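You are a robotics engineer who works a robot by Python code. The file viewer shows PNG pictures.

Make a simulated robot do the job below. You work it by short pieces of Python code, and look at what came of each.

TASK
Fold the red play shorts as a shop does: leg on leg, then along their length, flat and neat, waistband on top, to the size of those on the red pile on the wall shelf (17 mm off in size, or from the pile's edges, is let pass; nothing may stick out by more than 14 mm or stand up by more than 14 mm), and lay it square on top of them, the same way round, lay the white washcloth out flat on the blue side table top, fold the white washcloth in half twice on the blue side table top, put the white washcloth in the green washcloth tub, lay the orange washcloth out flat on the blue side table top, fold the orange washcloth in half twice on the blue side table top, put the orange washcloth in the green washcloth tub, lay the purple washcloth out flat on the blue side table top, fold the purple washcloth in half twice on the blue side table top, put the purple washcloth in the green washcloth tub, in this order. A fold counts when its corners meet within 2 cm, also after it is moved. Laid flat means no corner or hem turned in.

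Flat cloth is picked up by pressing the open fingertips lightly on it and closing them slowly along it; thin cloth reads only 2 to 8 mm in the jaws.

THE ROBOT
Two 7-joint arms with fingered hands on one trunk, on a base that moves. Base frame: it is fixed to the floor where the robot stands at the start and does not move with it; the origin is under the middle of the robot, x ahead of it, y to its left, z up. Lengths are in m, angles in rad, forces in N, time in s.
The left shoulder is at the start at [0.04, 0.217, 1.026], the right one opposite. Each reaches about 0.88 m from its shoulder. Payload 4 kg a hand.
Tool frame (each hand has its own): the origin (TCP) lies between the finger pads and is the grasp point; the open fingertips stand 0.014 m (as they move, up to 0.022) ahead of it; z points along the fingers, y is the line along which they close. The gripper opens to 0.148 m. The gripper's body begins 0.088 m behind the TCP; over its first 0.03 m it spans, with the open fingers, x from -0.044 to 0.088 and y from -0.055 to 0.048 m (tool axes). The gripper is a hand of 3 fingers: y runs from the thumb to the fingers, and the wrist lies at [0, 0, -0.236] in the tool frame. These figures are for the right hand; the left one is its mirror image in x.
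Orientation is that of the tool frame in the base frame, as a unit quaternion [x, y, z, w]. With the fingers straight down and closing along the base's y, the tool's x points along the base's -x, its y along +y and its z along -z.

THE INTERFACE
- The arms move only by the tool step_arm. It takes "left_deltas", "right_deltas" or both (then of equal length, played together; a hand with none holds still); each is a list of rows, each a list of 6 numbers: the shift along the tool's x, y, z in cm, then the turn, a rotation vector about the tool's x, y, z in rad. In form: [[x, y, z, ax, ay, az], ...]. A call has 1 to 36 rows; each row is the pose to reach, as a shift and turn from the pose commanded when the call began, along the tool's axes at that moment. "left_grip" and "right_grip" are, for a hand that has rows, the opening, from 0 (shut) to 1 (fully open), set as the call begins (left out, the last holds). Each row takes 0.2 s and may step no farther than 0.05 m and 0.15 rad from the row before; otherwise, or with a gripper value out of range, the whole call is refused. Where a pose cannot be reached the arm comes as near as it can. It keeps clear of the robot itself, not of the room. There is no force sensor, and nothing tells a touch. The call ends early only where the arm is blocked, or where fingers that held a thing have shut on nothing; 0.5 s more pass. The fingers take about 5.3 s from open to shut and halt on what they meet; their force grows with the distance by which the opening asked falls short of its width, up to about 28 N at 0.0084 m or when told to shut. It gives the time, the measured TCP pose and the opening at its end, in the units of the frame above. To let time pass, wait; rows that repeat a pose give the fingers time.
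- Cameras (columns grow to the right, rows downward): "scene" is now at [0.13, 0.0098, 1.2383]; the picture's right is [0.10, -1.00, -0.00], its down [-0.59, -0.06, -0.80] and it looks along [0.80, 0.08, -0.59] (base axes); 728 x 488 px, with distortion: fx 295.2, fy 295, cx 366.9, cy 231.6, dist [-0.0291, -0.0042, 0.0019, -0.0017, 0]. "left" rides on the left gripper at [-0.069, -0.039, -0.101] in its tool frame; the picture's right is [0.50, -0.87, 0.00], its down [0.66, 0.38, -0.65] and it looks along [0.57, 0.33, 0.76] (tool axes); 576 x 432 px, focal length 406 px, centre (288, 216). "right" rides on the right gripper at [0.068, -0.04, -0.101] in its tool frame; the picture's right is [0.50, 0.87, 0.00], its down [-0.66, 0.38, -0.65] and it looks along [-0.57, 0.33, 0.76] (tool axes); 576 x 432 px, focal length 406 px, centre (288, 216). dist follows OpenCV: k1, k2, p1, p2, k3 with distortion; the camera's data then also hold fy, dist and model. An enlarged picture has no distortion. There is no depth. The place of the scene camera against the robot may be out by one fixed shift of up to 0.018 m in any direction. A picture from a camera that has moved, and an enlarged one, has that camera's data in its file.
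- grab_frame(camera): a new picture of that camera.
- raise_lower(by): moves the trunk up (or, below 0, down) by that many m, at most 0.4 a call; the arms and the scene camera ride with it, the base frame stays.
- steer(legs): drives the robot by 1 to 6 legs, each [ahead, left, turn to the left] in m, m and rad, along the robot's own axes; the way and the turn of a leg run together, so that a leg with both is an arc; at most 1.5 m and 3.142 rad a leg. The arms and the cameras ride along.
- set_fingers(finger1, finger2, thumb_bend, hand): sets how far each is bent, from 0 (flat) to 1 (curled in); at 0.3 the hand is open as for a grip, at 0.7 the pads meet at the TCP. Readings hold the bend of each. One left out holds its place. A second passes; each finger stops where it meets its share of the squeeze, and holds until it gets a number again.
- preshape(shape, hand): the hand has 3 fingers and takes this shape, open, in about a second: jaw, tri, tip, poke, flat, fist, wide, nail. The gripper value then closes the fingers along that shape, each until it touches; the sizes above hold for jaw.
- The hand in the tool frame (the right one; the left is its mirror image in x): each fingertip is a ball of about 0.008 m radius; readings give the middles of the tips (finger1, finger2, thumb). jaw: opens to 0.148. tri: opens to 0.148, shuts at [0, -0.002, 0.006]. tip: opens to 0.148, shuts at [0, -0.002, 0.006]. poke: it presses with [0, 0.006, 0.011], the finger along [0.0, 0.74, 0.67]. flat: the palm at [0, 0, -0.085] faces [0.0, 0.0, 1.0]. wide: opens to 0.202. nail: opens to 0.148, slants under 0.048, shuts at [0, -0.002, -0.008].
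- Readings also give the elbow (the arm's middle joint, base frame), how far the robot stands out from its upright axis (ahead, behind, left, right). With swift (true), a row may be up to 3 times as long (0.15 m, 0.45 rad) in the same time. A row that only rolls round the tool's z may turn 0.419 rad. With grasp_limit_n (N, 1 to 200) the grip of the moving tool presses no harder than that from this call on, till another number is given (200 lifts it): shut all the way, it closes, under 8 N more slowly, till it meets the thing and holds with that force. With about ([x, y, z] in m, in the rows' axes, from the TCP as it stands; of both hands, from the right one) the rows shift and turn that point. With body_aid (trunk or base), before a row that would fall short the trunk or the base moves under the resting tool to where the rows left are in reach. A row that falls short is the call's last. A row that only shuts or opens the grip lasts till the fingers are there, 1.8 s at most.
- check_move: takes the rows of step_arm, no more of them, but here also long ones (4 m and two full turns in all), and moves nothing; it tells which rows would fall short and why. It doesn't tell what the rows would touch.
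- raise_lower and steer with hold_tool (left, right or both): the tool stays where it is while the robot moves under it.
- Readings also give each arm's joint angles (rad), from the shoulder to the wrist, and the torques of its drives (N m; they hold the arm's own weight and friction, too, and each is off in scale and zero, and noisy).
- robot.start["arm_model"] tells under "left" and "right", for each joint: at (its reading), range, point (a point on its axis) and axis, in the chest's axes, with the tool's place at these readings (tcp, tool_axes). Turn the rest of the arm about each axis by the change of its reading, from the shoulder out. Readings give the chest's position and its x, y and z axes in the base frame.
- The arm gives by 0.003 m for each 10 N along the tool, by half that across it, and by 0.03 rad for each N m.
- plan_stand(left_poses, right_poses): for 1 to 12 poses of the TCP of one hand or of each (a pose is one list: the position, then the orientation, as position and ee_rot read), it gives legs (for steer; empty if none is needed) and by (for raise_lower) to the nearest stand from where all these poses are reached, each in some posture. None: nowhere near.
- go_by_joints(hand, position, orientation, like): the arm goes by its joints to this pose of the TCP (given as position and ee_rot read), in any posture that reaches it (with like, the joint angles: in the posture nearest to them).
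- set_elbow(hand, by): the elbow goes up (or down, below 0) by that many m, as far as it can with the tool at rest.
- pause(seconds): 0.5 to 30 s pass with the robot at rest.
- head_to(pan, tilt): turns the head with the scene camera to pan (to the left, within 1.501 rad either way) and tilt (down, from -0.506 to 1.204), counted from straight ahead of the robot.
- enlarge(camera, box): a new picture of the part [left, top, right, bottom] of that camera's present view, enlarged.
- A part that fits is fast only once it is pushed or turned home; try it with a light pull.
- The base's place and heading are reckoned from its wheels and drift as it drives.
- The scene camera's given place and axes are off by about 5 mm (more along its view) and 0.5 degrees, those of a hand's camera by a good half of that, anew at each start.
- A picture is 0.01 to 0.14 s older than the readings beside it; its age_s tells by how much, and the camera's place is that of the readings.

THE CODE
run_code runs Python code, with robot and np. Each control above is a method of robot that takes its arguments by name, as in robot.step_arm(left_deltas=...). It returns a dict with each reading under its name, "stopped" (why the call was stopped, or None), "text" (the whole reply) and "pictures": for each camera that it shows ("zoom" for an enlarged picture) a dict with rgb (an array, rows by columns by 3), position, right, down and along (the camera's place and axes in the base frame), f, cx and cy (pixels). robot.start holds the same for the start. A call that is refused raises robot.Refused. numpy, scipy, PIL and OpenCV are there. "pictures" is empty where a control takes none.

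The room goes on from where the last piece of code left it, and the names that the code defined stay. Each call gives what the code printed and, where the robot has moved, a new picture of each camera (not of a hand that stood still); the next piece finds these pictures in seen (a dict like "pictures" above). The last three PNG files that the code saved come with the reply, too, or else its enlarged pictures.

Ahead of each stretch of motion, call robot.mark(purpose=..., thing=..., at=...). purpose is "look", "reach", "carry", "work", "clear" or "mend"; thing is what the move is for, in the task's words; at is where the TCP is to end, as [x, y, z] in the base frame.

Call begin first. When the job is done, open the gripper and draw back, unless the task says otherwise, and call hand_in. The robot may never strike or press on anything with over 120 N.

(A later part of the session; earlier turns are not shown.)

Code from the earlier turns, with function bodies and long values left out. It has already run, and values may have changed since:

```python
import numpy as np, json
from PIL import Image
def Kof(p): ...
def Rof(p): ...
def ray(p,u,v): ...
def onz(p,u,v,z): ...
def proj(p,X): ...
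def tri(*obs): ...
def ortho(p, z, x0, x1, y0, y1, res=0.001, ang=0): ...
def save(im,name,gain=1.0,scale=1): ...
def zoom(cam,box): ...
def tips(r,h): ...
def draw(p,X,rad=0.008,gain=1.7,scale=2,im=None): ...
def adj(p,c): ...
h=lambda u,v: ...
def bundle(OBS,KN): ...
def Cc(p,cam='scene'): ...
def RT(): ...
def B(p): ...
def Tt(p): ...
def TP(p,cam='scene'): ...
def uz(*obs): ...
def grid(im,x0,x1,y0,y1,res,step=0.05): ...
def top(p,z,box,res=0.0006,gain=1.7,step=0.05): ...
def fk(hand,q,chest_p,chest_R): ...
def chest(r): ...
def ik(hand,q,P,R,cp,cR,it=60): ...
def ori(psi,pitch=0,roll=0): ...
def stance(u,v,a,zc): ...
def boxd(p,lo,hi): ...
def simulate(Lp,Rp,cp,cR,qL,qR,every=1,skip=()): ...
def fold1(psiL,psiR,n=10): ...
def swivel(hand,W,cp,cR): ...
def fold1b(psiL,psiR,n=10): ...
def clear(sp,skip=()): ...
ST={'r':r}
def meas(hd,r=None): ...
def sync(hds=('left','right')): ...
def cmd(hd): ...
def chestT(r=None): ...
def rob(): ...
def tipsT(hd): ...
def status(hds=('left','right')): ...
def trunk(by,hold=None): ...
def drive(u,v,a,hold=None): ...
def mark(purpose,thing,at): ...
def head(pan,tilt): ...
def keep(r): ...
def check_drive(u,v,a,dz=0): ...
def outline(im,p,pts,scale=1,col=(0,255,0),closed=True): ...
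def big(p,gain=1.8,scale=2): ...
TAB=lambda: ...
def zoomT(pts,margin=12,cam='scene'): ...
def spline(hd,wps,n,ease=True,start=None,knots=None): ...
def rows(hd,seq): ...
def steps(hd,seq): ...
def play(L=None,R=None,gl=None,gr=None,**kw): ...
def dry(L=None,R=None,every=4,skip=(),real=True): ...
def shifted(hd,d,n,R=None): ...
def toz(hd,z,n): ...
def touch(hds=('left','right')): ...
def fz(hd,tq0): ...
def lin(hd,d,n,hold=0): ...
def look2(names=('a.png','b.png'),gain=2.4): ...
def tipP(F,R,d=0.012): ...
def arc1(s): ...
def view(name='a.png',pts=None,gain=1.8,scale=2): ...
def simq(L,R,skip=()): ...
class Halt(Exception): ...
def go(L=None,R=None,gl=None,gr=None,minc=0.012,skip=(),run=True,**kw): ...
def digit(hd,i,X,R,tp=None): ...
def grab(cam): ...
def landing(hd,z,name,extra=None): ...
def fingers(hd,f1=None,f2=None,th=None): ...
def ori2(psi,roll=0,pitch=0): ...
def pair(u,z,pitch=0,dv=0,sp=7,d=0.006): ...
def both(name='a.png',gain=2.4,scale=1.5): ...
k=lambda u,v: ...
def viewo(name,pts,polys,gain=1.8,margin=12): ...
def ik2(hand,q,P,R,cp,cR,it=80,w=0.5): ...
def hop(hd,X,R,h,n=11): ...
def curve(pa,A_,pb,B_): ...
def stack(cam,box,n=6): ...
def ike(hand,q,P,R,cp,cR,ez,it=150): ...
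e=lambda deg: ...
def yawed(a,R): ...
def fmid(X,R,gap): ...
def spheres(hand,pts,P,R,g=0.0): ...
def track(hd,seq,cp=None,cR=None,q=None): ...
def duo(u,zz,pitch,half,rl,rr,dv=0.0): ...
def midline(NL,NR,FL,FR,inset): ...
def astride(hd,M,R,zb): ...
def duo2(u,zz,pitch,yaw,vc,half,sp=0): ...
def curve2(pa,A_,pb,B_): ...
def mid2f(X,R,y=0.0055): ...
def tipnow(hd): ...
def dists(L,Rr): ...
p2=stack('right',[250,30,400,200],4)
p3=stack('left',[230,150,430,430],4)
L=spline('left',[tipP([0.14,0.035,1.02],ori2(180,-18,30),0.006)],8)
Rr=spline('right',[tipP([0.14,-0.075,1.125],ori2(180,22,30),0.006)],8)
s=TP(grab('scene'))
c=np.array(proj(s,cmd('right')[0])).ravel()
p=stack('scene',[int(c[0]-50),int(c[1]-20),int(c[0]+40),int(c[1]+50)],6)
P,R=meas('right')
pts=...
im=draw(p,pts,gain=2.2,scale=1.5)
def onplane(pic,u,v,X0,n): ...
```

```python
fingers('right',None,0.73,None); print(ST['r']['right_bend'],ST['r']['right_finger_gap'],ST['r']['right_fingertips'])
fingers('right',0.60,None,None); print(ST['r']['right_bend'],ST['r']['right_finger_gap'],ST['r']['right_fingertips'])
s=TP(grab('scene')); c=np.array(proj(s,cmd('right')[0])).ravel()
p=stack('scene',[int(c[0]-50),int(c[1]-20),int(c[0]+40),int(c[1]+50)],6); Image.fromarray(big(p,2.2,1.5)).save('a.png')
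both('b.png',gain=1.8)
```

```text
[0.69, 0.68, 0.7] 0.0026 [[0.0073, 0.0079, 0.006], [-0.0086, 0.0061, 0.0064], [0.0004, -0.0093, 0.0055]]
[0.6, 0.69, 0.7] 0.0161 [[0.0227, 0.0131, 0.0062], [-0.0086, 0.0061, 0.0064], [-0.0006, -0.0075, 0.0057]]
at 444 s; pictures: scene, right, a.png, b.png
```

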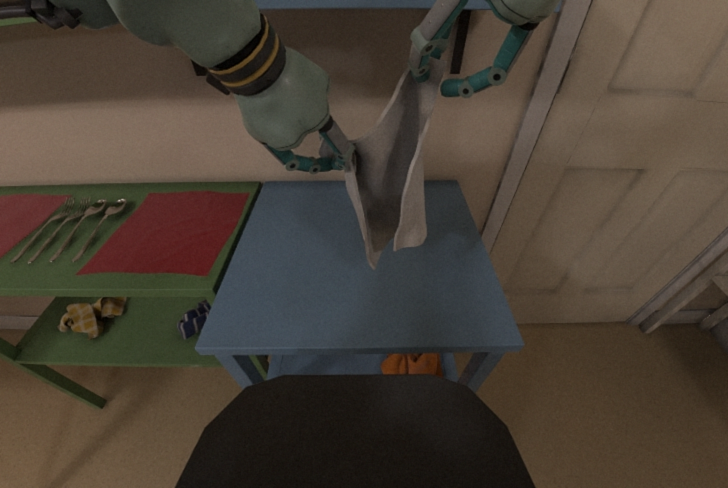

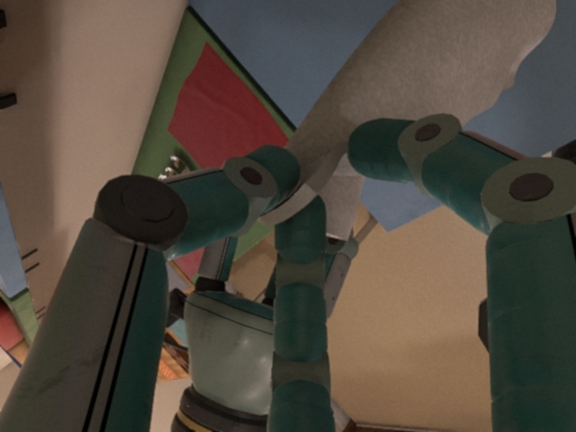

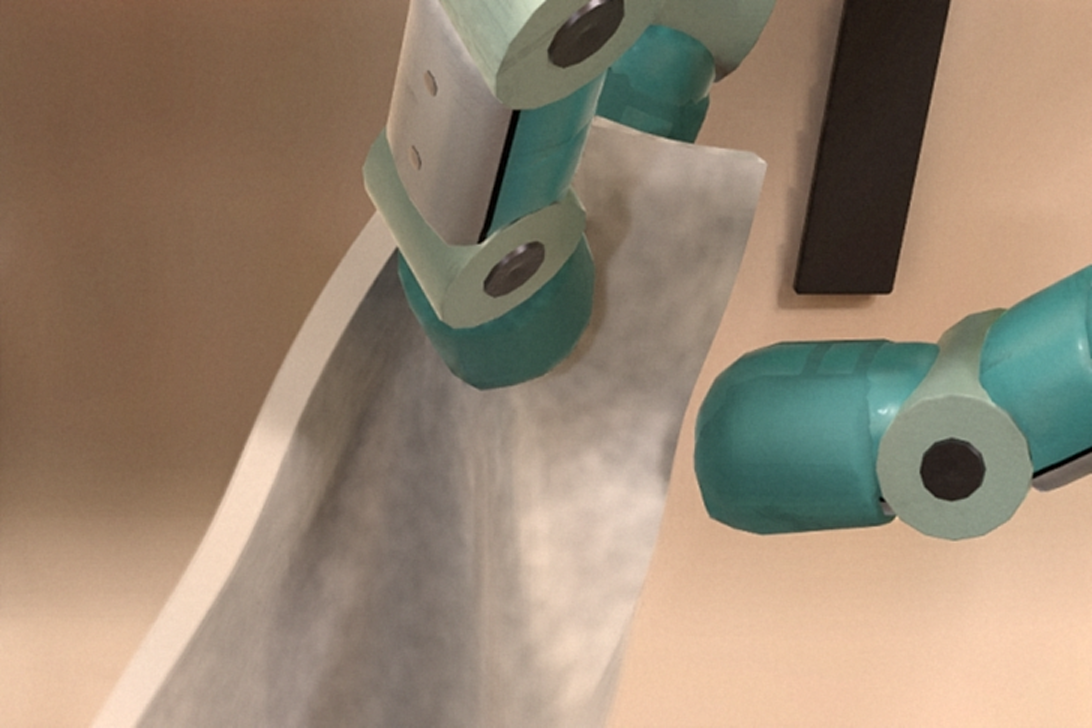

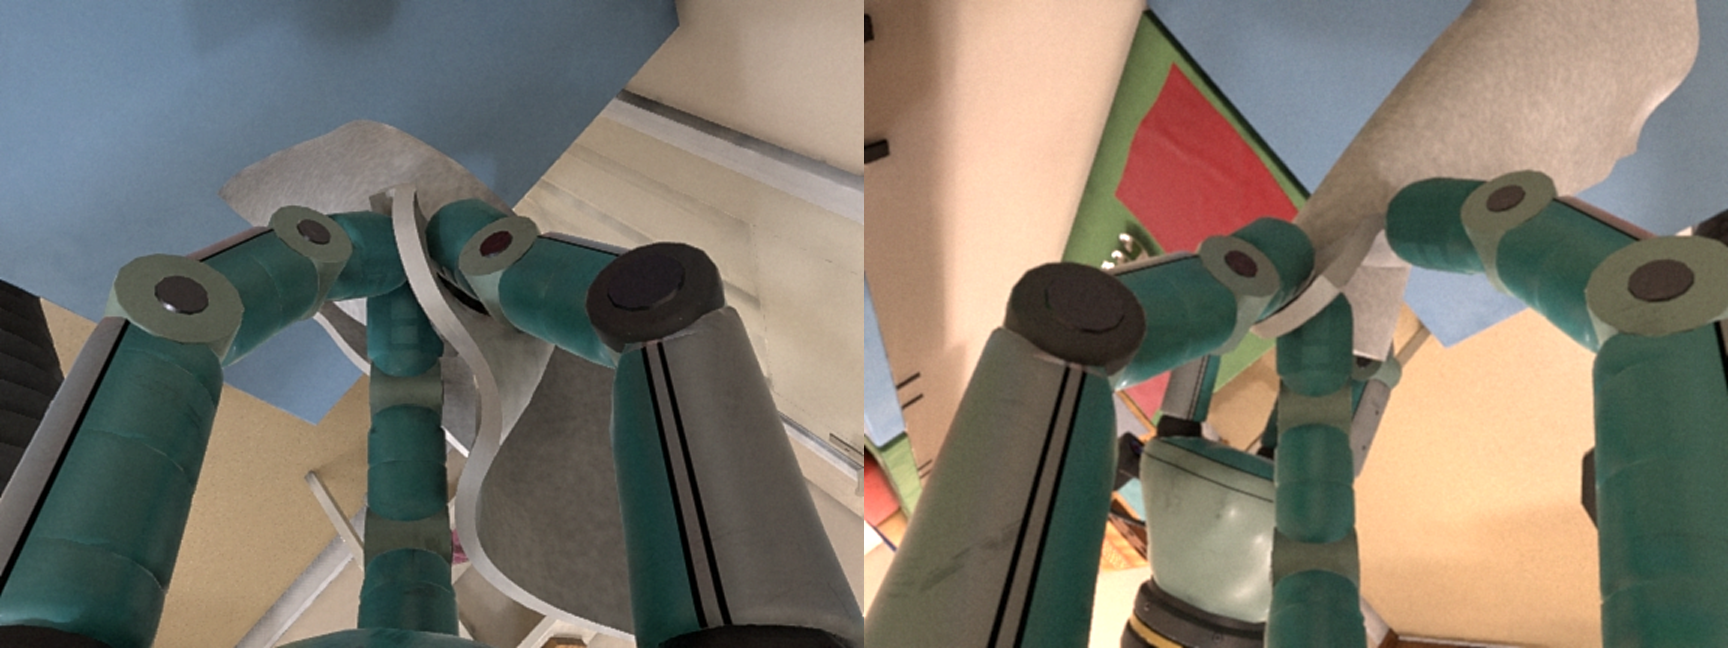

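```python
fingers('right',0.71,0.71,0.73); print(ST['r']['right_bend'],ST['r']['right_finger_gap'],ST['r']['right_fingertips'])
Lf,Rf=duo(0.15,1.065,34,0.100,0,14)
L=spline('left',[Lf],8); Rr=spline('right',[Rf],8); print(dists(L,Rr))
mark('work','white washcloth',Rf[0])
go(L+[L[-1]],Rr+[Rr[-1]]); touch(); print(ST['r']['left_bend'],ST['r']['right_bend'])
z=view('a.png',[np.array([0.12,a,zz]) for a in(-0.17,0.17) for zz in(0.8,1.12)],gain=1.4); both('b.png',gain=1.8)
```

```text
[0.67, 0.68, 0.7] 0.0022 [[0.0108, 0.0058, 0.0075], [-0.0088, 0.0071, 0.0075], [-0.0006, -0.0075, 0.0057]]
[0.152 0.153 0.157 0.164 0.174 0.186 0.196 0.2  ]
plan: rows 9 room (0.074, 'shelf', 18, 'right', 0) arms (0.089, 15, 17, 0) ik 0.0002
  left zc 1.0700 err [-1.  -0.4  0.6] rot [-0.002  0.001 -0.001] tips z [1.0617 1.0619 1.0715] gap 0.0035 tq [11.35, -1.23, 4.65, -4.38, -0.61]
  right zc 1.0698 err [-0.9 -0.4  0.3] rot [-0.002 -0.002  0.002] tips z [1.0595 1.0618 1.0698] gap 0.0022 tq [16.07, -1.81, 7.22, -5.37, -0.63]
[0.7, 0.69, 0.69] [0.68, 0.68, 0.7]
at 452 s; pictures: scene, right, left, a.png, b.png
```

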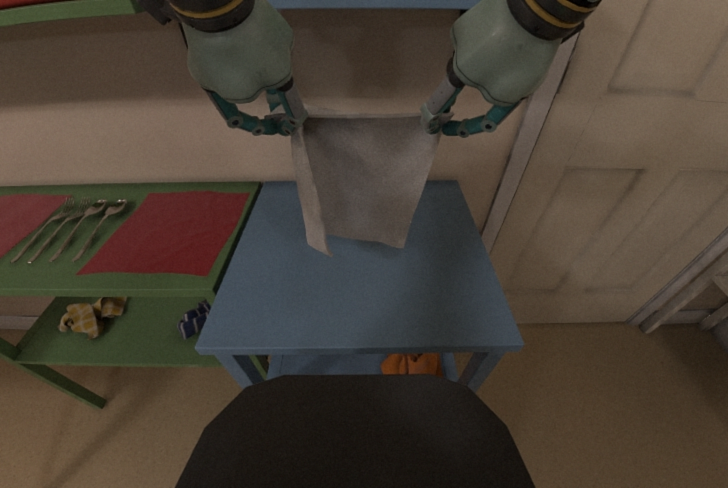

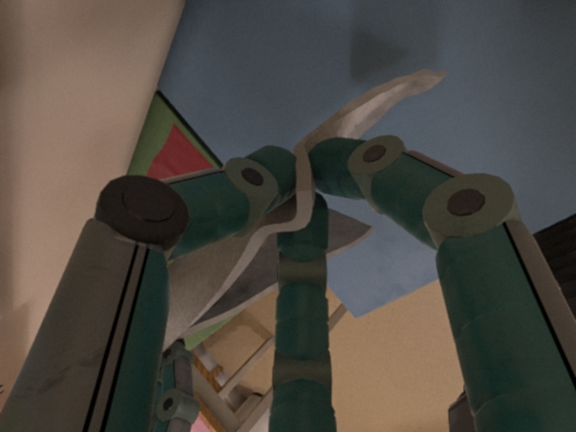

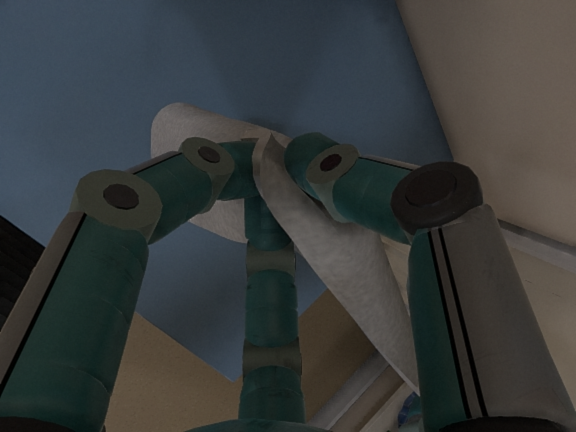

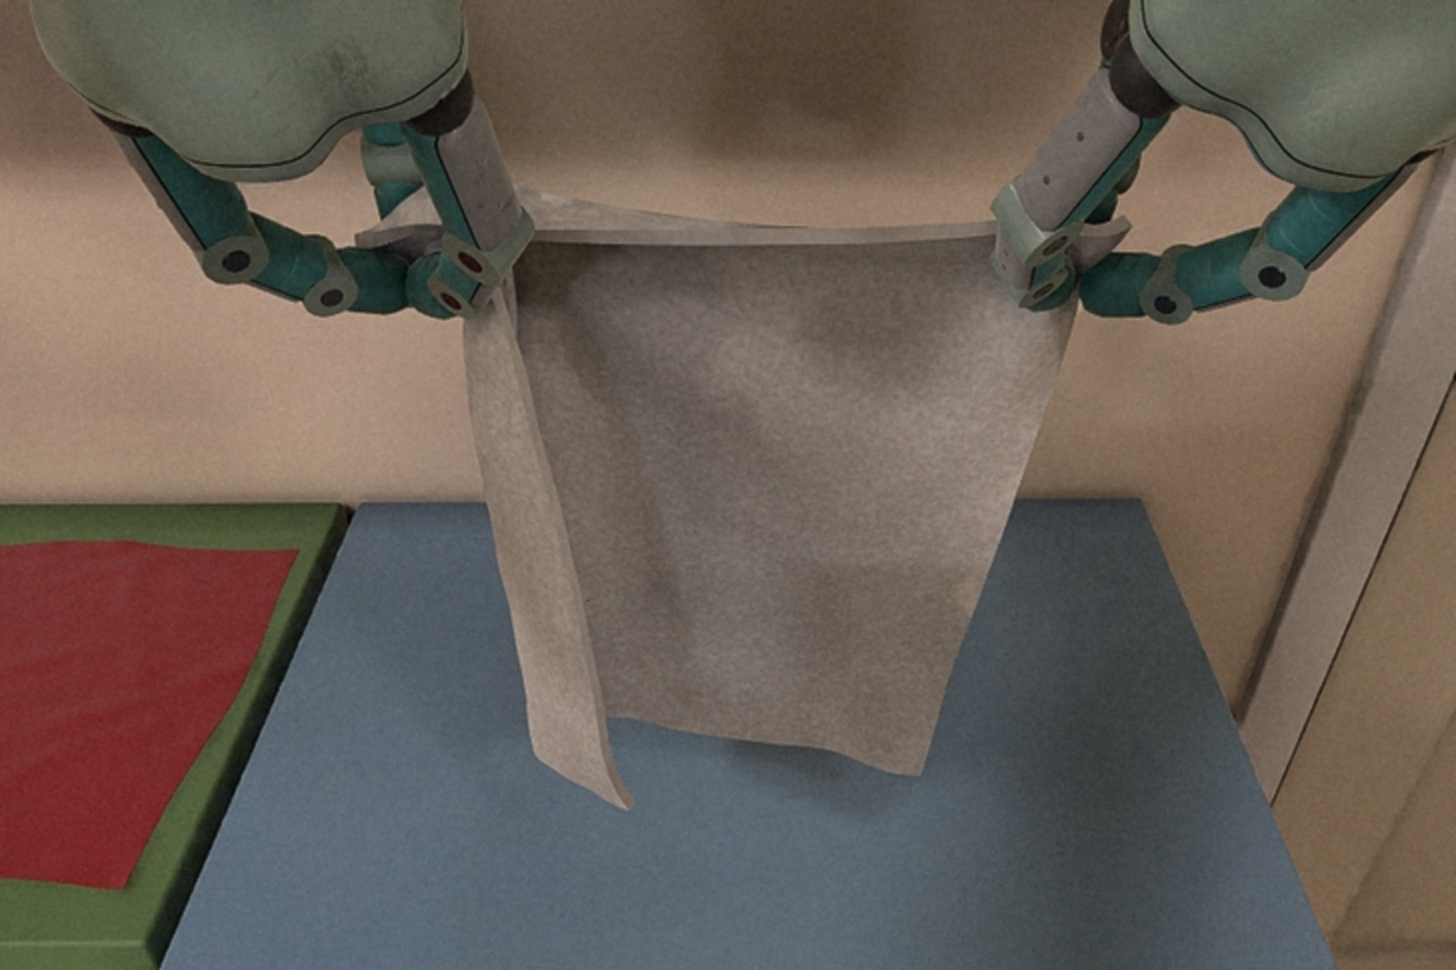

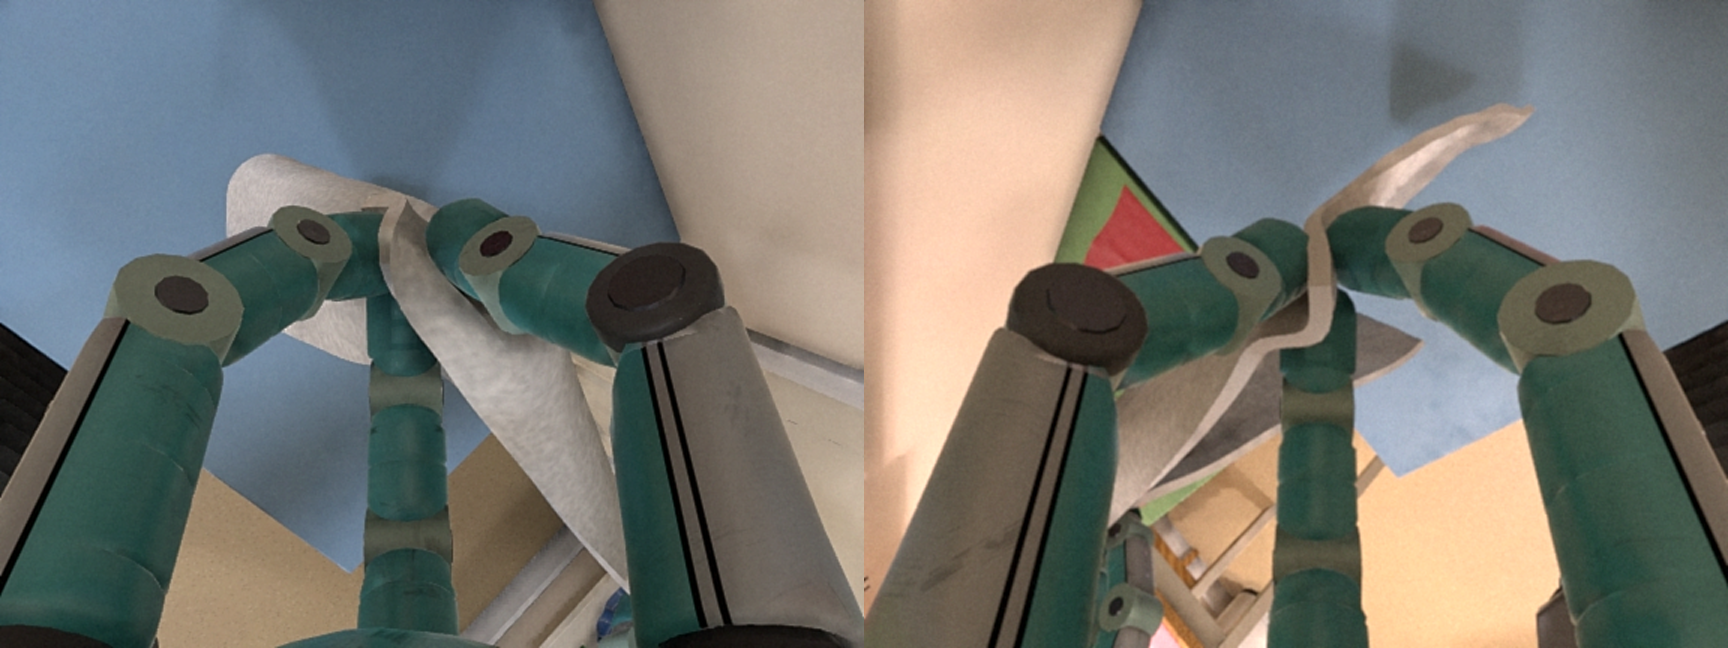

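```python
Lf=tipP([0.15,0.103,1.065],ori2(150,24,34),0.006); Rf=tipP([0.15,-0.1,1.065],ori2(180,20,34),0.006)
L=spline('left',[Lf],8); Rr=spline('right',[Rf],8); print(dists(L,Rr))
go(L+[L[-1]]*2,Rr+[Rr[-1]]*2); touch(); print(ST['r']['left_bend'],ST['r']['right_bend'])
z=view('a.png',[np.array([0.12,a,zz]) for a in(-0.17,0.17) for zz in(0.8,1.12)],gain=1.4); both('b.png',gain=1.8)
```

```text
[0.2   0.201 0.201 0.202 0.202 0.203 0.203 0.203]
plan: rows 10 room (0.068, 'shelf', 18, 'left', 6) arms (0.077, 12, 12, 7) ik 0.0001
  left zc 1.0695 err [-1.1 -0.7  0.7] rot [ 0.003  0.    -0.   ] tips z [1.0676 1.0593 1.069 ] gap 0.0033 tq [11.33, 2.82, 3.16, -4.7, -0.62]
  right zc 1.0697 err [-0.8 -1.1  0.1] rot [ 0.003 -0.003  0.004] tips z [1.0585 1.0625 1.0698] gap 0.002 tq [15.48, -1.39, 7.65, -5.44, -0.47]
[0.7, 0.68, 0.69] [0.68, 0.68, 0.7]
at 456 s; pictures: scene, right, left, a.png, b.png
```

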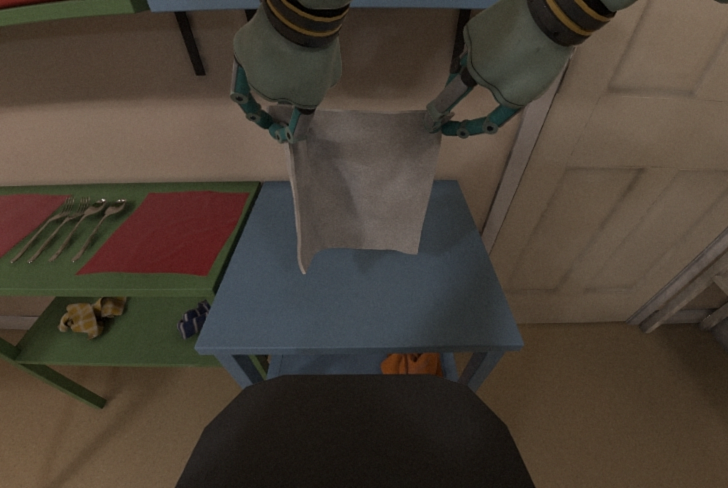

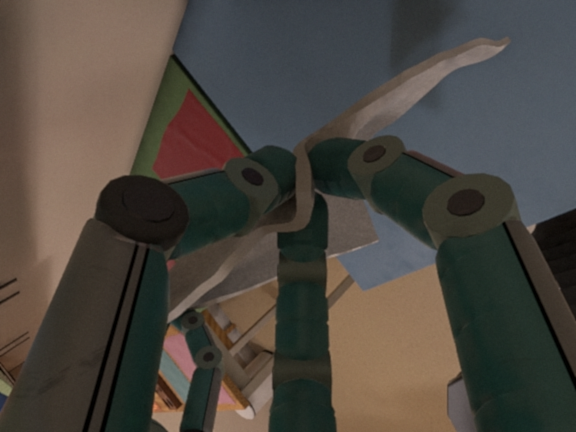

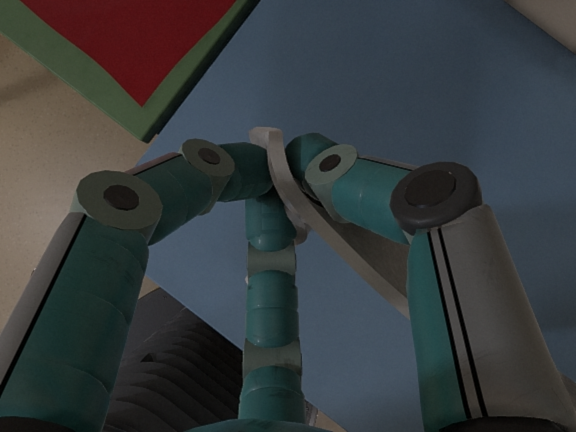

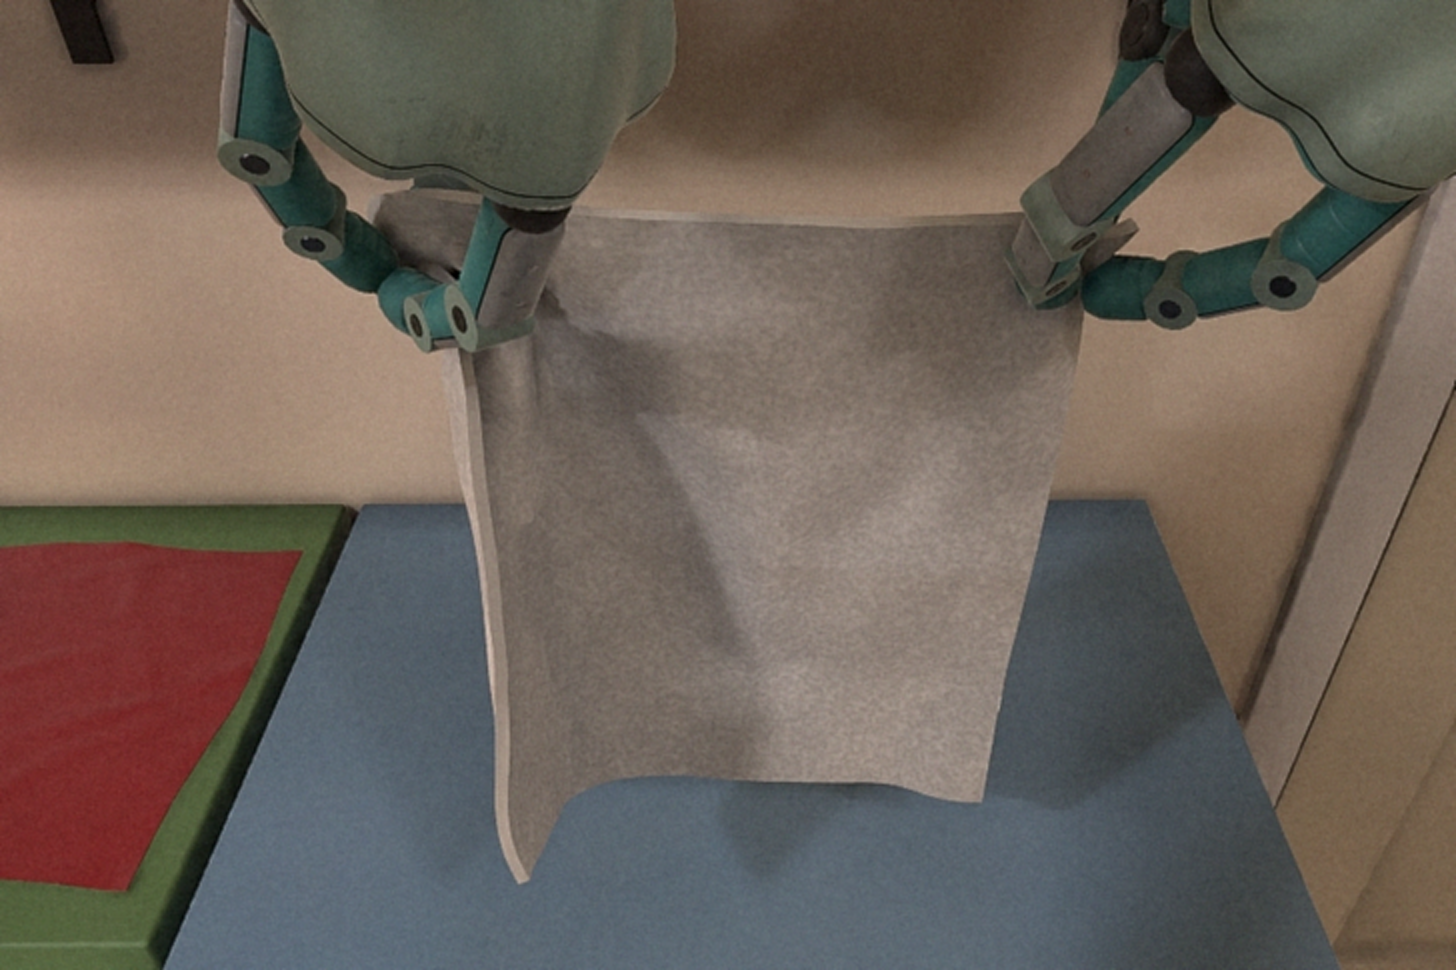

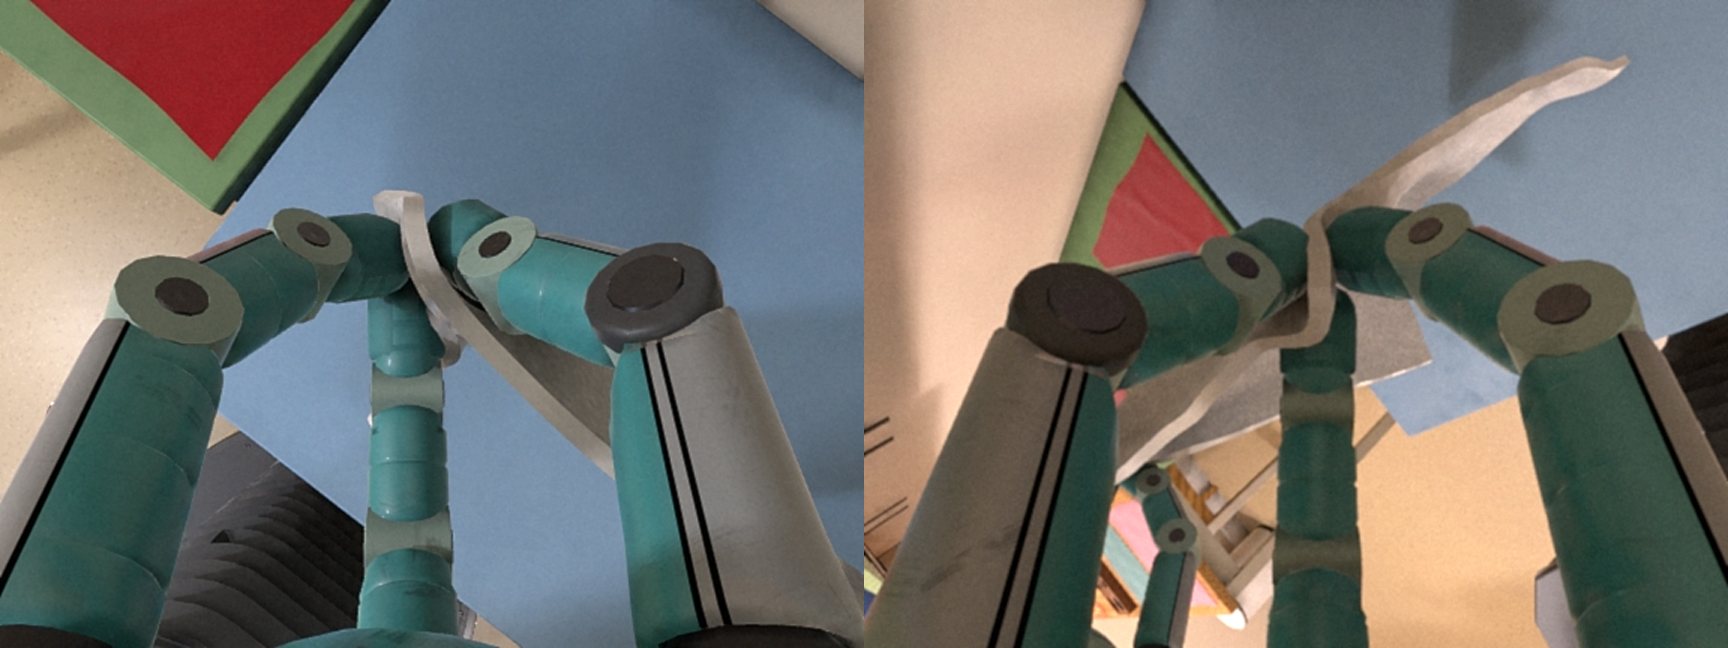

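```python
def duo3(u,zz,pitch,half,dv,psl=142,rl=27,psr=180,rr=20):
    return tipP([u,dv+half,zz],ori2(psl,rl,pitch),0.006),tipP([u,dv-half,zz],ori2(psr,rr,pitch),0.006)
W=[duo3(0.235,1.055,60,.1,0.02),duo3(0.355,1.046,72,.1,0.04,138,28)]
L=spline('left',[w[0] for w in W],13,knots=[.45,1]); Rr=spline('right',[w[1] for w in W],13,knots=[.45,1])
dry(L,Rr,every=3)
```

```text
left rows 13 max step (np.float64(0.0209), 0.084)
right rows 13 max step (np.float64(0.0209), 0.092)
0  | l e0.000 q4 1.82 q6 1.78 q7 0.39 elb [-0.09  0.25  1.32] (0.067, 'shelf', 18) | r e0.000 q4 2.04 q6 1.45 q7 0.85 elb [-0.07 -0.44  1.19] (0.069, 'shelf', 18) | arms 0.076 (12, 12)
3  | l e0.000 q4 1.90 q6 1.69 q7 0.59 elb [-0.08  0.23  1.31] (0.05, 'shelf', 18) | r e0.000 q4 2.12 q6 1.30 q7 1.03 elb [-0.05 -0.44  1.18] (0.049, 'shelf', 18) | arms 0.067 (12, 15)
6  | l e0.000 q4 1.89 q6 1.64 q7 0.76 elb [-0.06  0.22  1.29] (0.02, 'shelf', 18) | r e0.000 q4 2.11 q6 1.21 q7 1.16 elb [-0.03 -0.43  1.15] (0.027, 'shelf', 18) | arms 0.062 (12, 15)
9  | l e0.000 q4 1.75 q6 1.58 q7 0.79 elb [-0.03  0.21  1.27] (-0.019, 'shelf', 18) | r e0.000 q4 1.96 q6 1.11 q7 1.18 elb [-0.   -0.41  1.13] (0.027, 'shelf', 18) | arms 0.059 (12, 15)
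12  | l e0.000 q4 1.63 q6 1.53 q7 0.80 elb [-0.01  0.21  1.25] (-0.012, 'shelf', 18) | r e0.000 q4 1.83 q6 1.02 q7 1.19 elb [ 0.01 -0.39  1.12] (0.034, 'shelf', 18) | arms 0.059 (12, 15)
every row is in reach
left fingertips at the last pose, as now bent (base frame): [[0.759, 0.13, 1.048], [0.759, 0.122, 1.037], [0.766, 0.114, 1.053]]
right fingertips at the last pose, as now bent (base frame): [[0.718, -0.083, 1.04], [0.716, -0.064, 1.041], [0.72, -0.074, 1.055]]
at 456 s; pictures: scene
```

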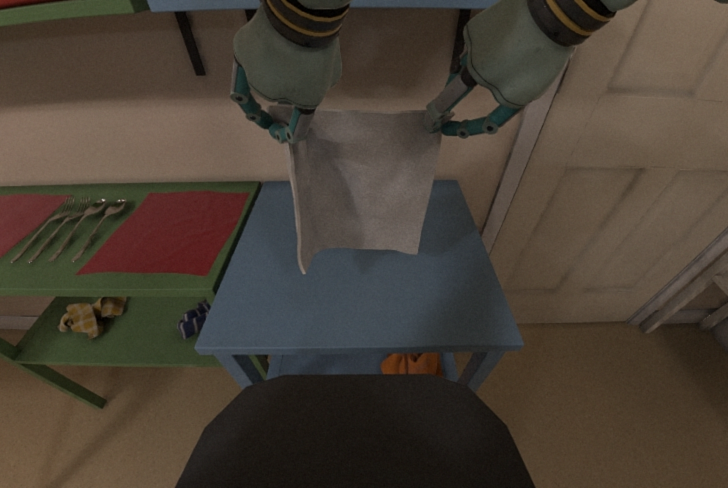

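```python
def duo3(u,zz,pitch,half,dv,psl=142,rl=27,psr=180,rr=20):
    return tipP([u,dv+half,zz],ori2(psl,rl,pitch),0.006),tipP([u,dv-half,zz],ori2(psr,rr,pitch),0.006)
W=[duo3(0.235,1.036,66,.1,0.02,145,26),duo3(0.345,1.027,84,.1,0.04,142,27)]
L=spline('left',[w[0] for w in W],13,knots=[.5,1]); Rr=spline('right',[w[1] for w in W],13,knots=[.5,1])
dry(L,Rr,every=2)
```

```text
left rows 13 max step (np.float64(0.0215), 0.096)
right rows 13 max step (np.float64(0.0215), 0.102)
0  | l e0.000 q4 1.83 q6 1.78 q7 0.40 elb [-0.09  0.25  1.32] (0.068, 'shelf', 18) | r e0.000 q4 2.04 q6 1.45 q7 0.86 elb [-0.07 -0.44  1.19] (0.07, 'shelf', 18) | arms 0.077 (12, 12)
2  | l e0.000 q4 1.92 q6 1.71 q7 0.61 elb [-0.09  0.24  1.31] (0.065, 'shelf', 18) | r e0.000 q4 2.15 q6 1.34 q7 1.01 elb [-0.06 -0.44  1.18] (0.065, 'shelf', 18) | arms 0.072 (12, 12)
4  | l e0.000 q4 2.00 q6 1.67 q7 0.84 elb [-0.07  0.23  1.3 ] (0.059, 'shelf', 18) | r e0.000 q4 2.23 q6 1.28 q7 1.18 elb [-0.04 -0.44  1.16] (0.061, 'shelf', 18) | arms 0.069 (12, 12)
6  | l e0.000 q4 2.01 q6 1.68 q7 1.02 elb [-0.06  0.21  1.29] (0.048, 'shelf', 18) | r e0.000 q4 2.24 q6 1.26 q7 1.29 elb [-0.03 -0.43  1.14] (0.057, 'shelf', 18) | arms 0.066 (12, 12)
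8  | l e0.000 q4 1.95 q6 1.68 q7 1.10 elb [-0.04  0.2   1.27] (0.03, 'shelf', 18) | r e0.046 q4 2.16 q6 1.19 q7 1.41 elb [-0.01 -0.42  1.14] (0.054, 'shelf', 18) | arms 0.064 (12, 12)
10  | l e0.000 q4 1.84 q6 1.67 q7 1.16 elb [-0.02  0.19  1.25] (0.024, 'shelf', 18) | r e0.125 q4 2.08 q6 1.14 q7 1.61 elb [-0.   -0.4   1.15] (0.063, 'shelf', 18) | arms 0.061 (12, 12)
12  | l e0.000 q4 1.77 q6 1.68 q7 1.17 elb [-0.    0.19  1.24] (0.029, 'shelf', 18) | r e0.180 q4 2.05 q6 1.13 q7 1.89 elb [-0.   -0.36  1.18] (0.068, 'shelf', 18) | arms 0.058 (12, 12)
right hand would fall short: row 9, 10, 11, 12, 13 (row 9: joint 5 at its end (1 is at the shoulder); short by 0.019 m and 0.052 rad; another posture of the arm reaches the last pose; with body_aid the robot looks for a place from which the rows are in reach)
left fingertips at the last pose, as now bent (base frame): [[0.749, 0.132, 1.027], [0.752, 0.123, 1.018], [0.755, 0.117, 1.036]]
right fingertips at the last pose, as now bent (base frame): [[0.71, -0.081, 1.022], [0.707, -0.063, 1.021], [0.709, -0.072, 1.036]]
at 456 s; pictures: scene
```

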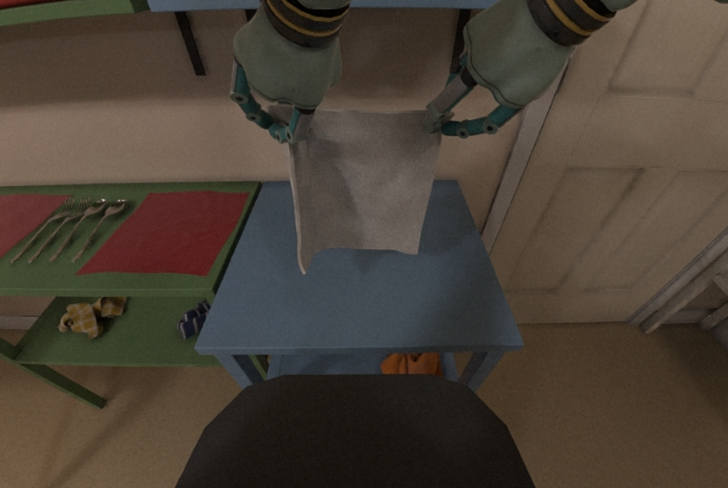

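```python
def duo3(u,zz,pl,pr,half,dv,psl=142,rl=27,psr=180,rr=20):
    return tipP([u,dv+half,zz],ori2(psl,rl,pl),0.006),tipP([u,dv-half,zz],ori2(psr,rr,pr),0.006)
W=[duo3(0.235,1.038,66,58,.1,0.02,145,26),duo3(0.345,1.028,82,68,.1,0.04,142,27)]
L=spline('left',[w[0] for w in W],13,knots=[.5,1]); Rr=spline('right',[w[1] for w in W],13,knots=[.5,1])
mark('carry','white washcloth',[0.085,-0.1,0.80])
go(L+[L[-1]],Rr+[Rr[-1]]); status()
z=view('a.png',[np.array([0.3,a,zz]) for a in(-0.2,0.25) for zz in(0.72,1.08)],gain=1.4); both('b.png',gain=1.8)
```

```text
plan: rows 14 room (0.019, 'shelf', 18, 'left', 10) arms (0.067, 12, 15, 7) ik 0.0002
left tcp [0.3396 0.1371 1.0298] err mm [-0.1 -0.1  1.1] rot 0.004 gap 0.0033 bend [0.7, 0.69, 0.69] 
   q [2.356, -0.019, -2.515, 1.792, -2.71, 1.67, 1.14] elb [-0.007  0.194  1.245] (0.023, 'shelf', 18)
right tcp [ 0.3385 -0.0627  1.0307] err mm [-1.3 -0.6  0.6] rot 0.004 gap 0.002 bend [0.68, 0.68, 0.7] 
   q [1.953, 0.602, -1.733, 1.881, -2.681, 1.056, 1.175] elb [ 0.012 -0.397  1.118] (0.047, 'shelf', 18)
arms 0.071 t 459.0 chest z 1.003 robot [-0.3233 -0.0019 -0.004 ] stopped None
at 462 s; pictures: scene, right, left, a.png, b.png
```

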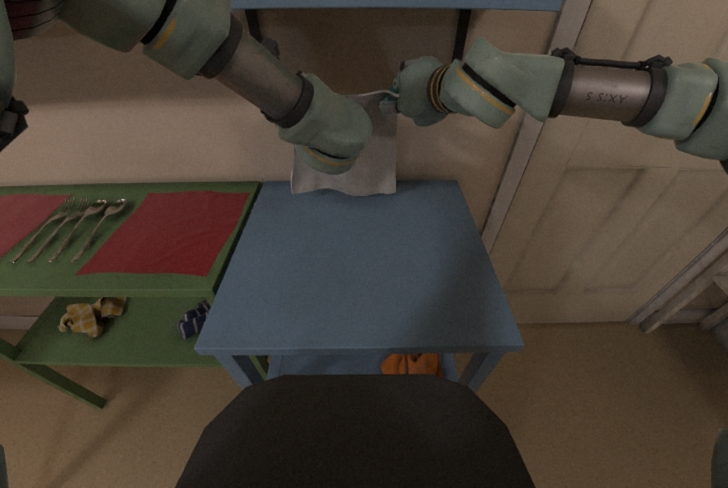

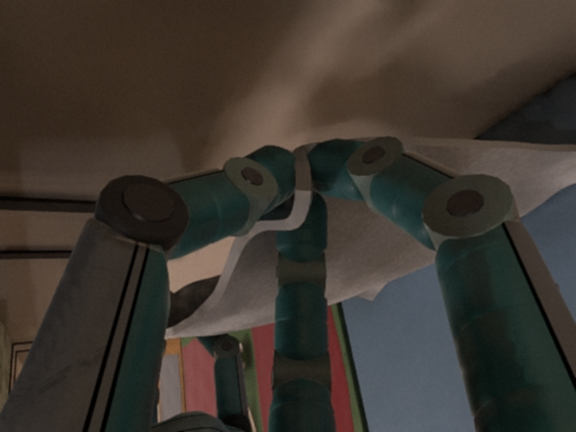

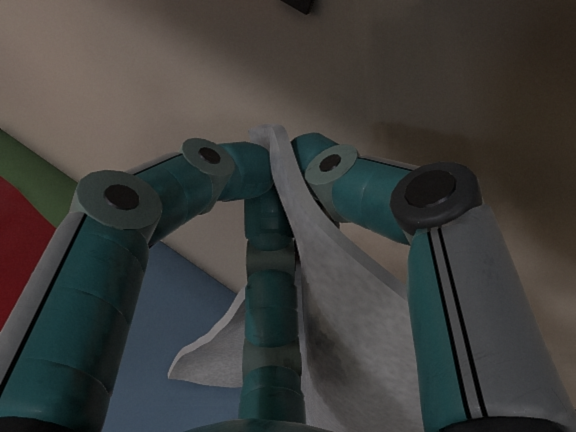

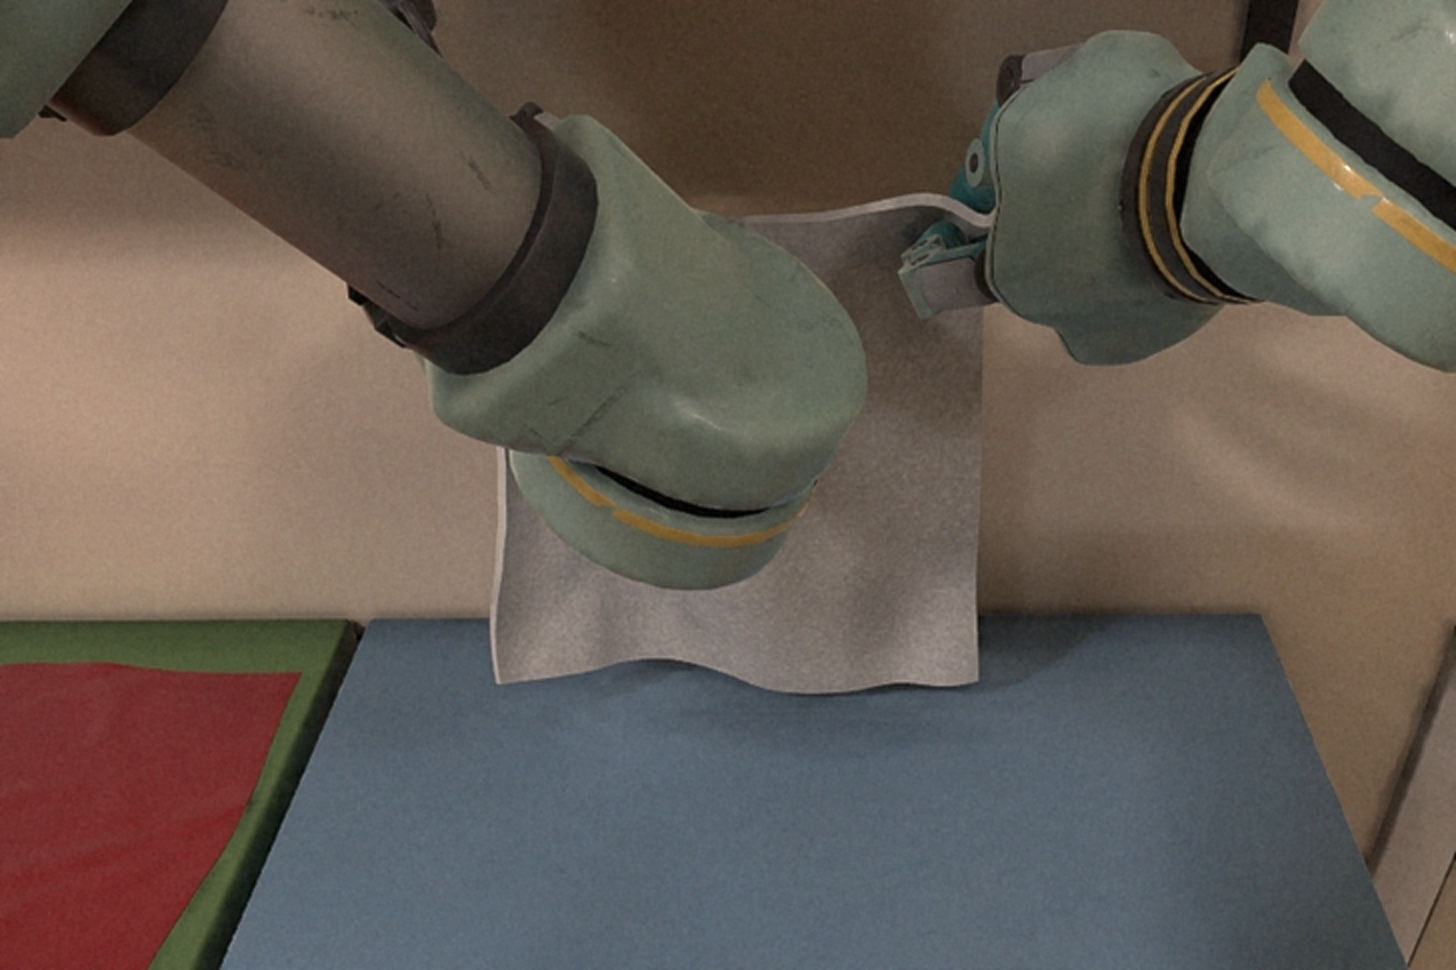

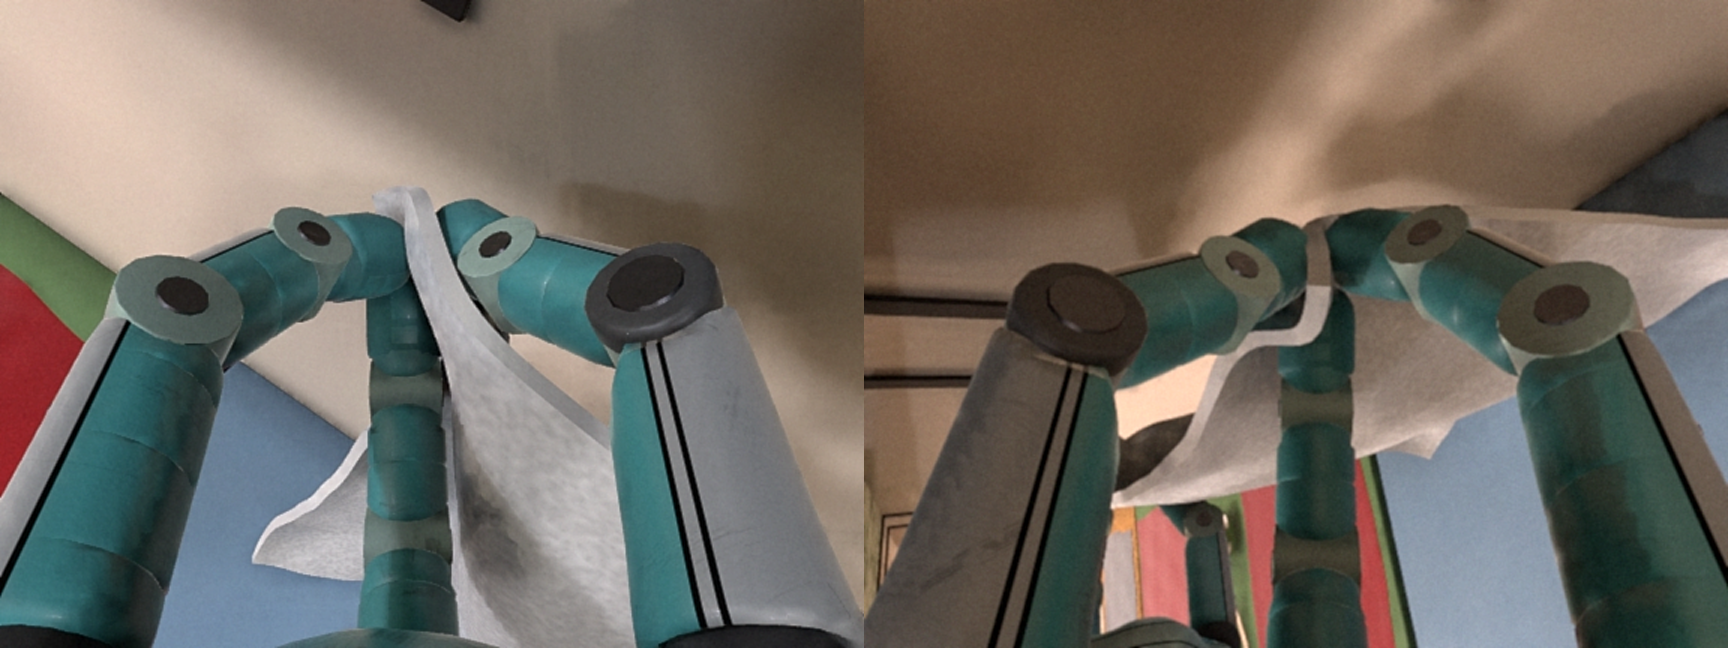

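```python
W=[duo3(0.305,1.008,74,64,.1,0.035,142,27),duo3(0.25,0.978,62,56,.1,0.027,144,26),duo3(0.183,0.921,47,44,.1,0.021,148,24,180,19),duo3(0.124,0.855,34,32,.101,0.018,155,20,180,16),duo3(0.082,0.799,24,22,.101,0.016,162,15,180,12)]
kn=[.19,.36,.56,.77,1]
L=spline('left',[w[0] for w in W],23,knots=kn); Rr=spline('right',[w[1] for w in W],23,knots=kn)
go(L,Rr,minc=0.002); touch(); print(ST['r']['left_bend'],ST['r']['right_bend'])
z=view('a.png',gain=1.4); both('b.png',gain=1.8)
```

```text
plan: rows 23 room (0.024, 'shelf', 18, 'left', 0) arms (0.065, 12, 15, 3) ik 0.0002
  left zc 0.8043 err [-0.5  1.1  0.3] rot [ 0.003 -0.001  0.001] tips z [0.8001 0.7934 0.8025] gap 0.0033 tq [13.99, -0.13, 4.83, -1.86, -0.06]
  right zc 0.8044 err [-1.3 -0.6  0.3] rot [ 0.005 -0.     0.001] tips z [0.7946 0.7966 0.8032] gap 0.0018 tq [16.94, -0.63, 7.79, -1.23, -0.29]
[0.69, 0.68, 0.69] [0.68, 0.68, 0.7]
at 469 s; pictures: scene, right, left, a.png, b.png
```

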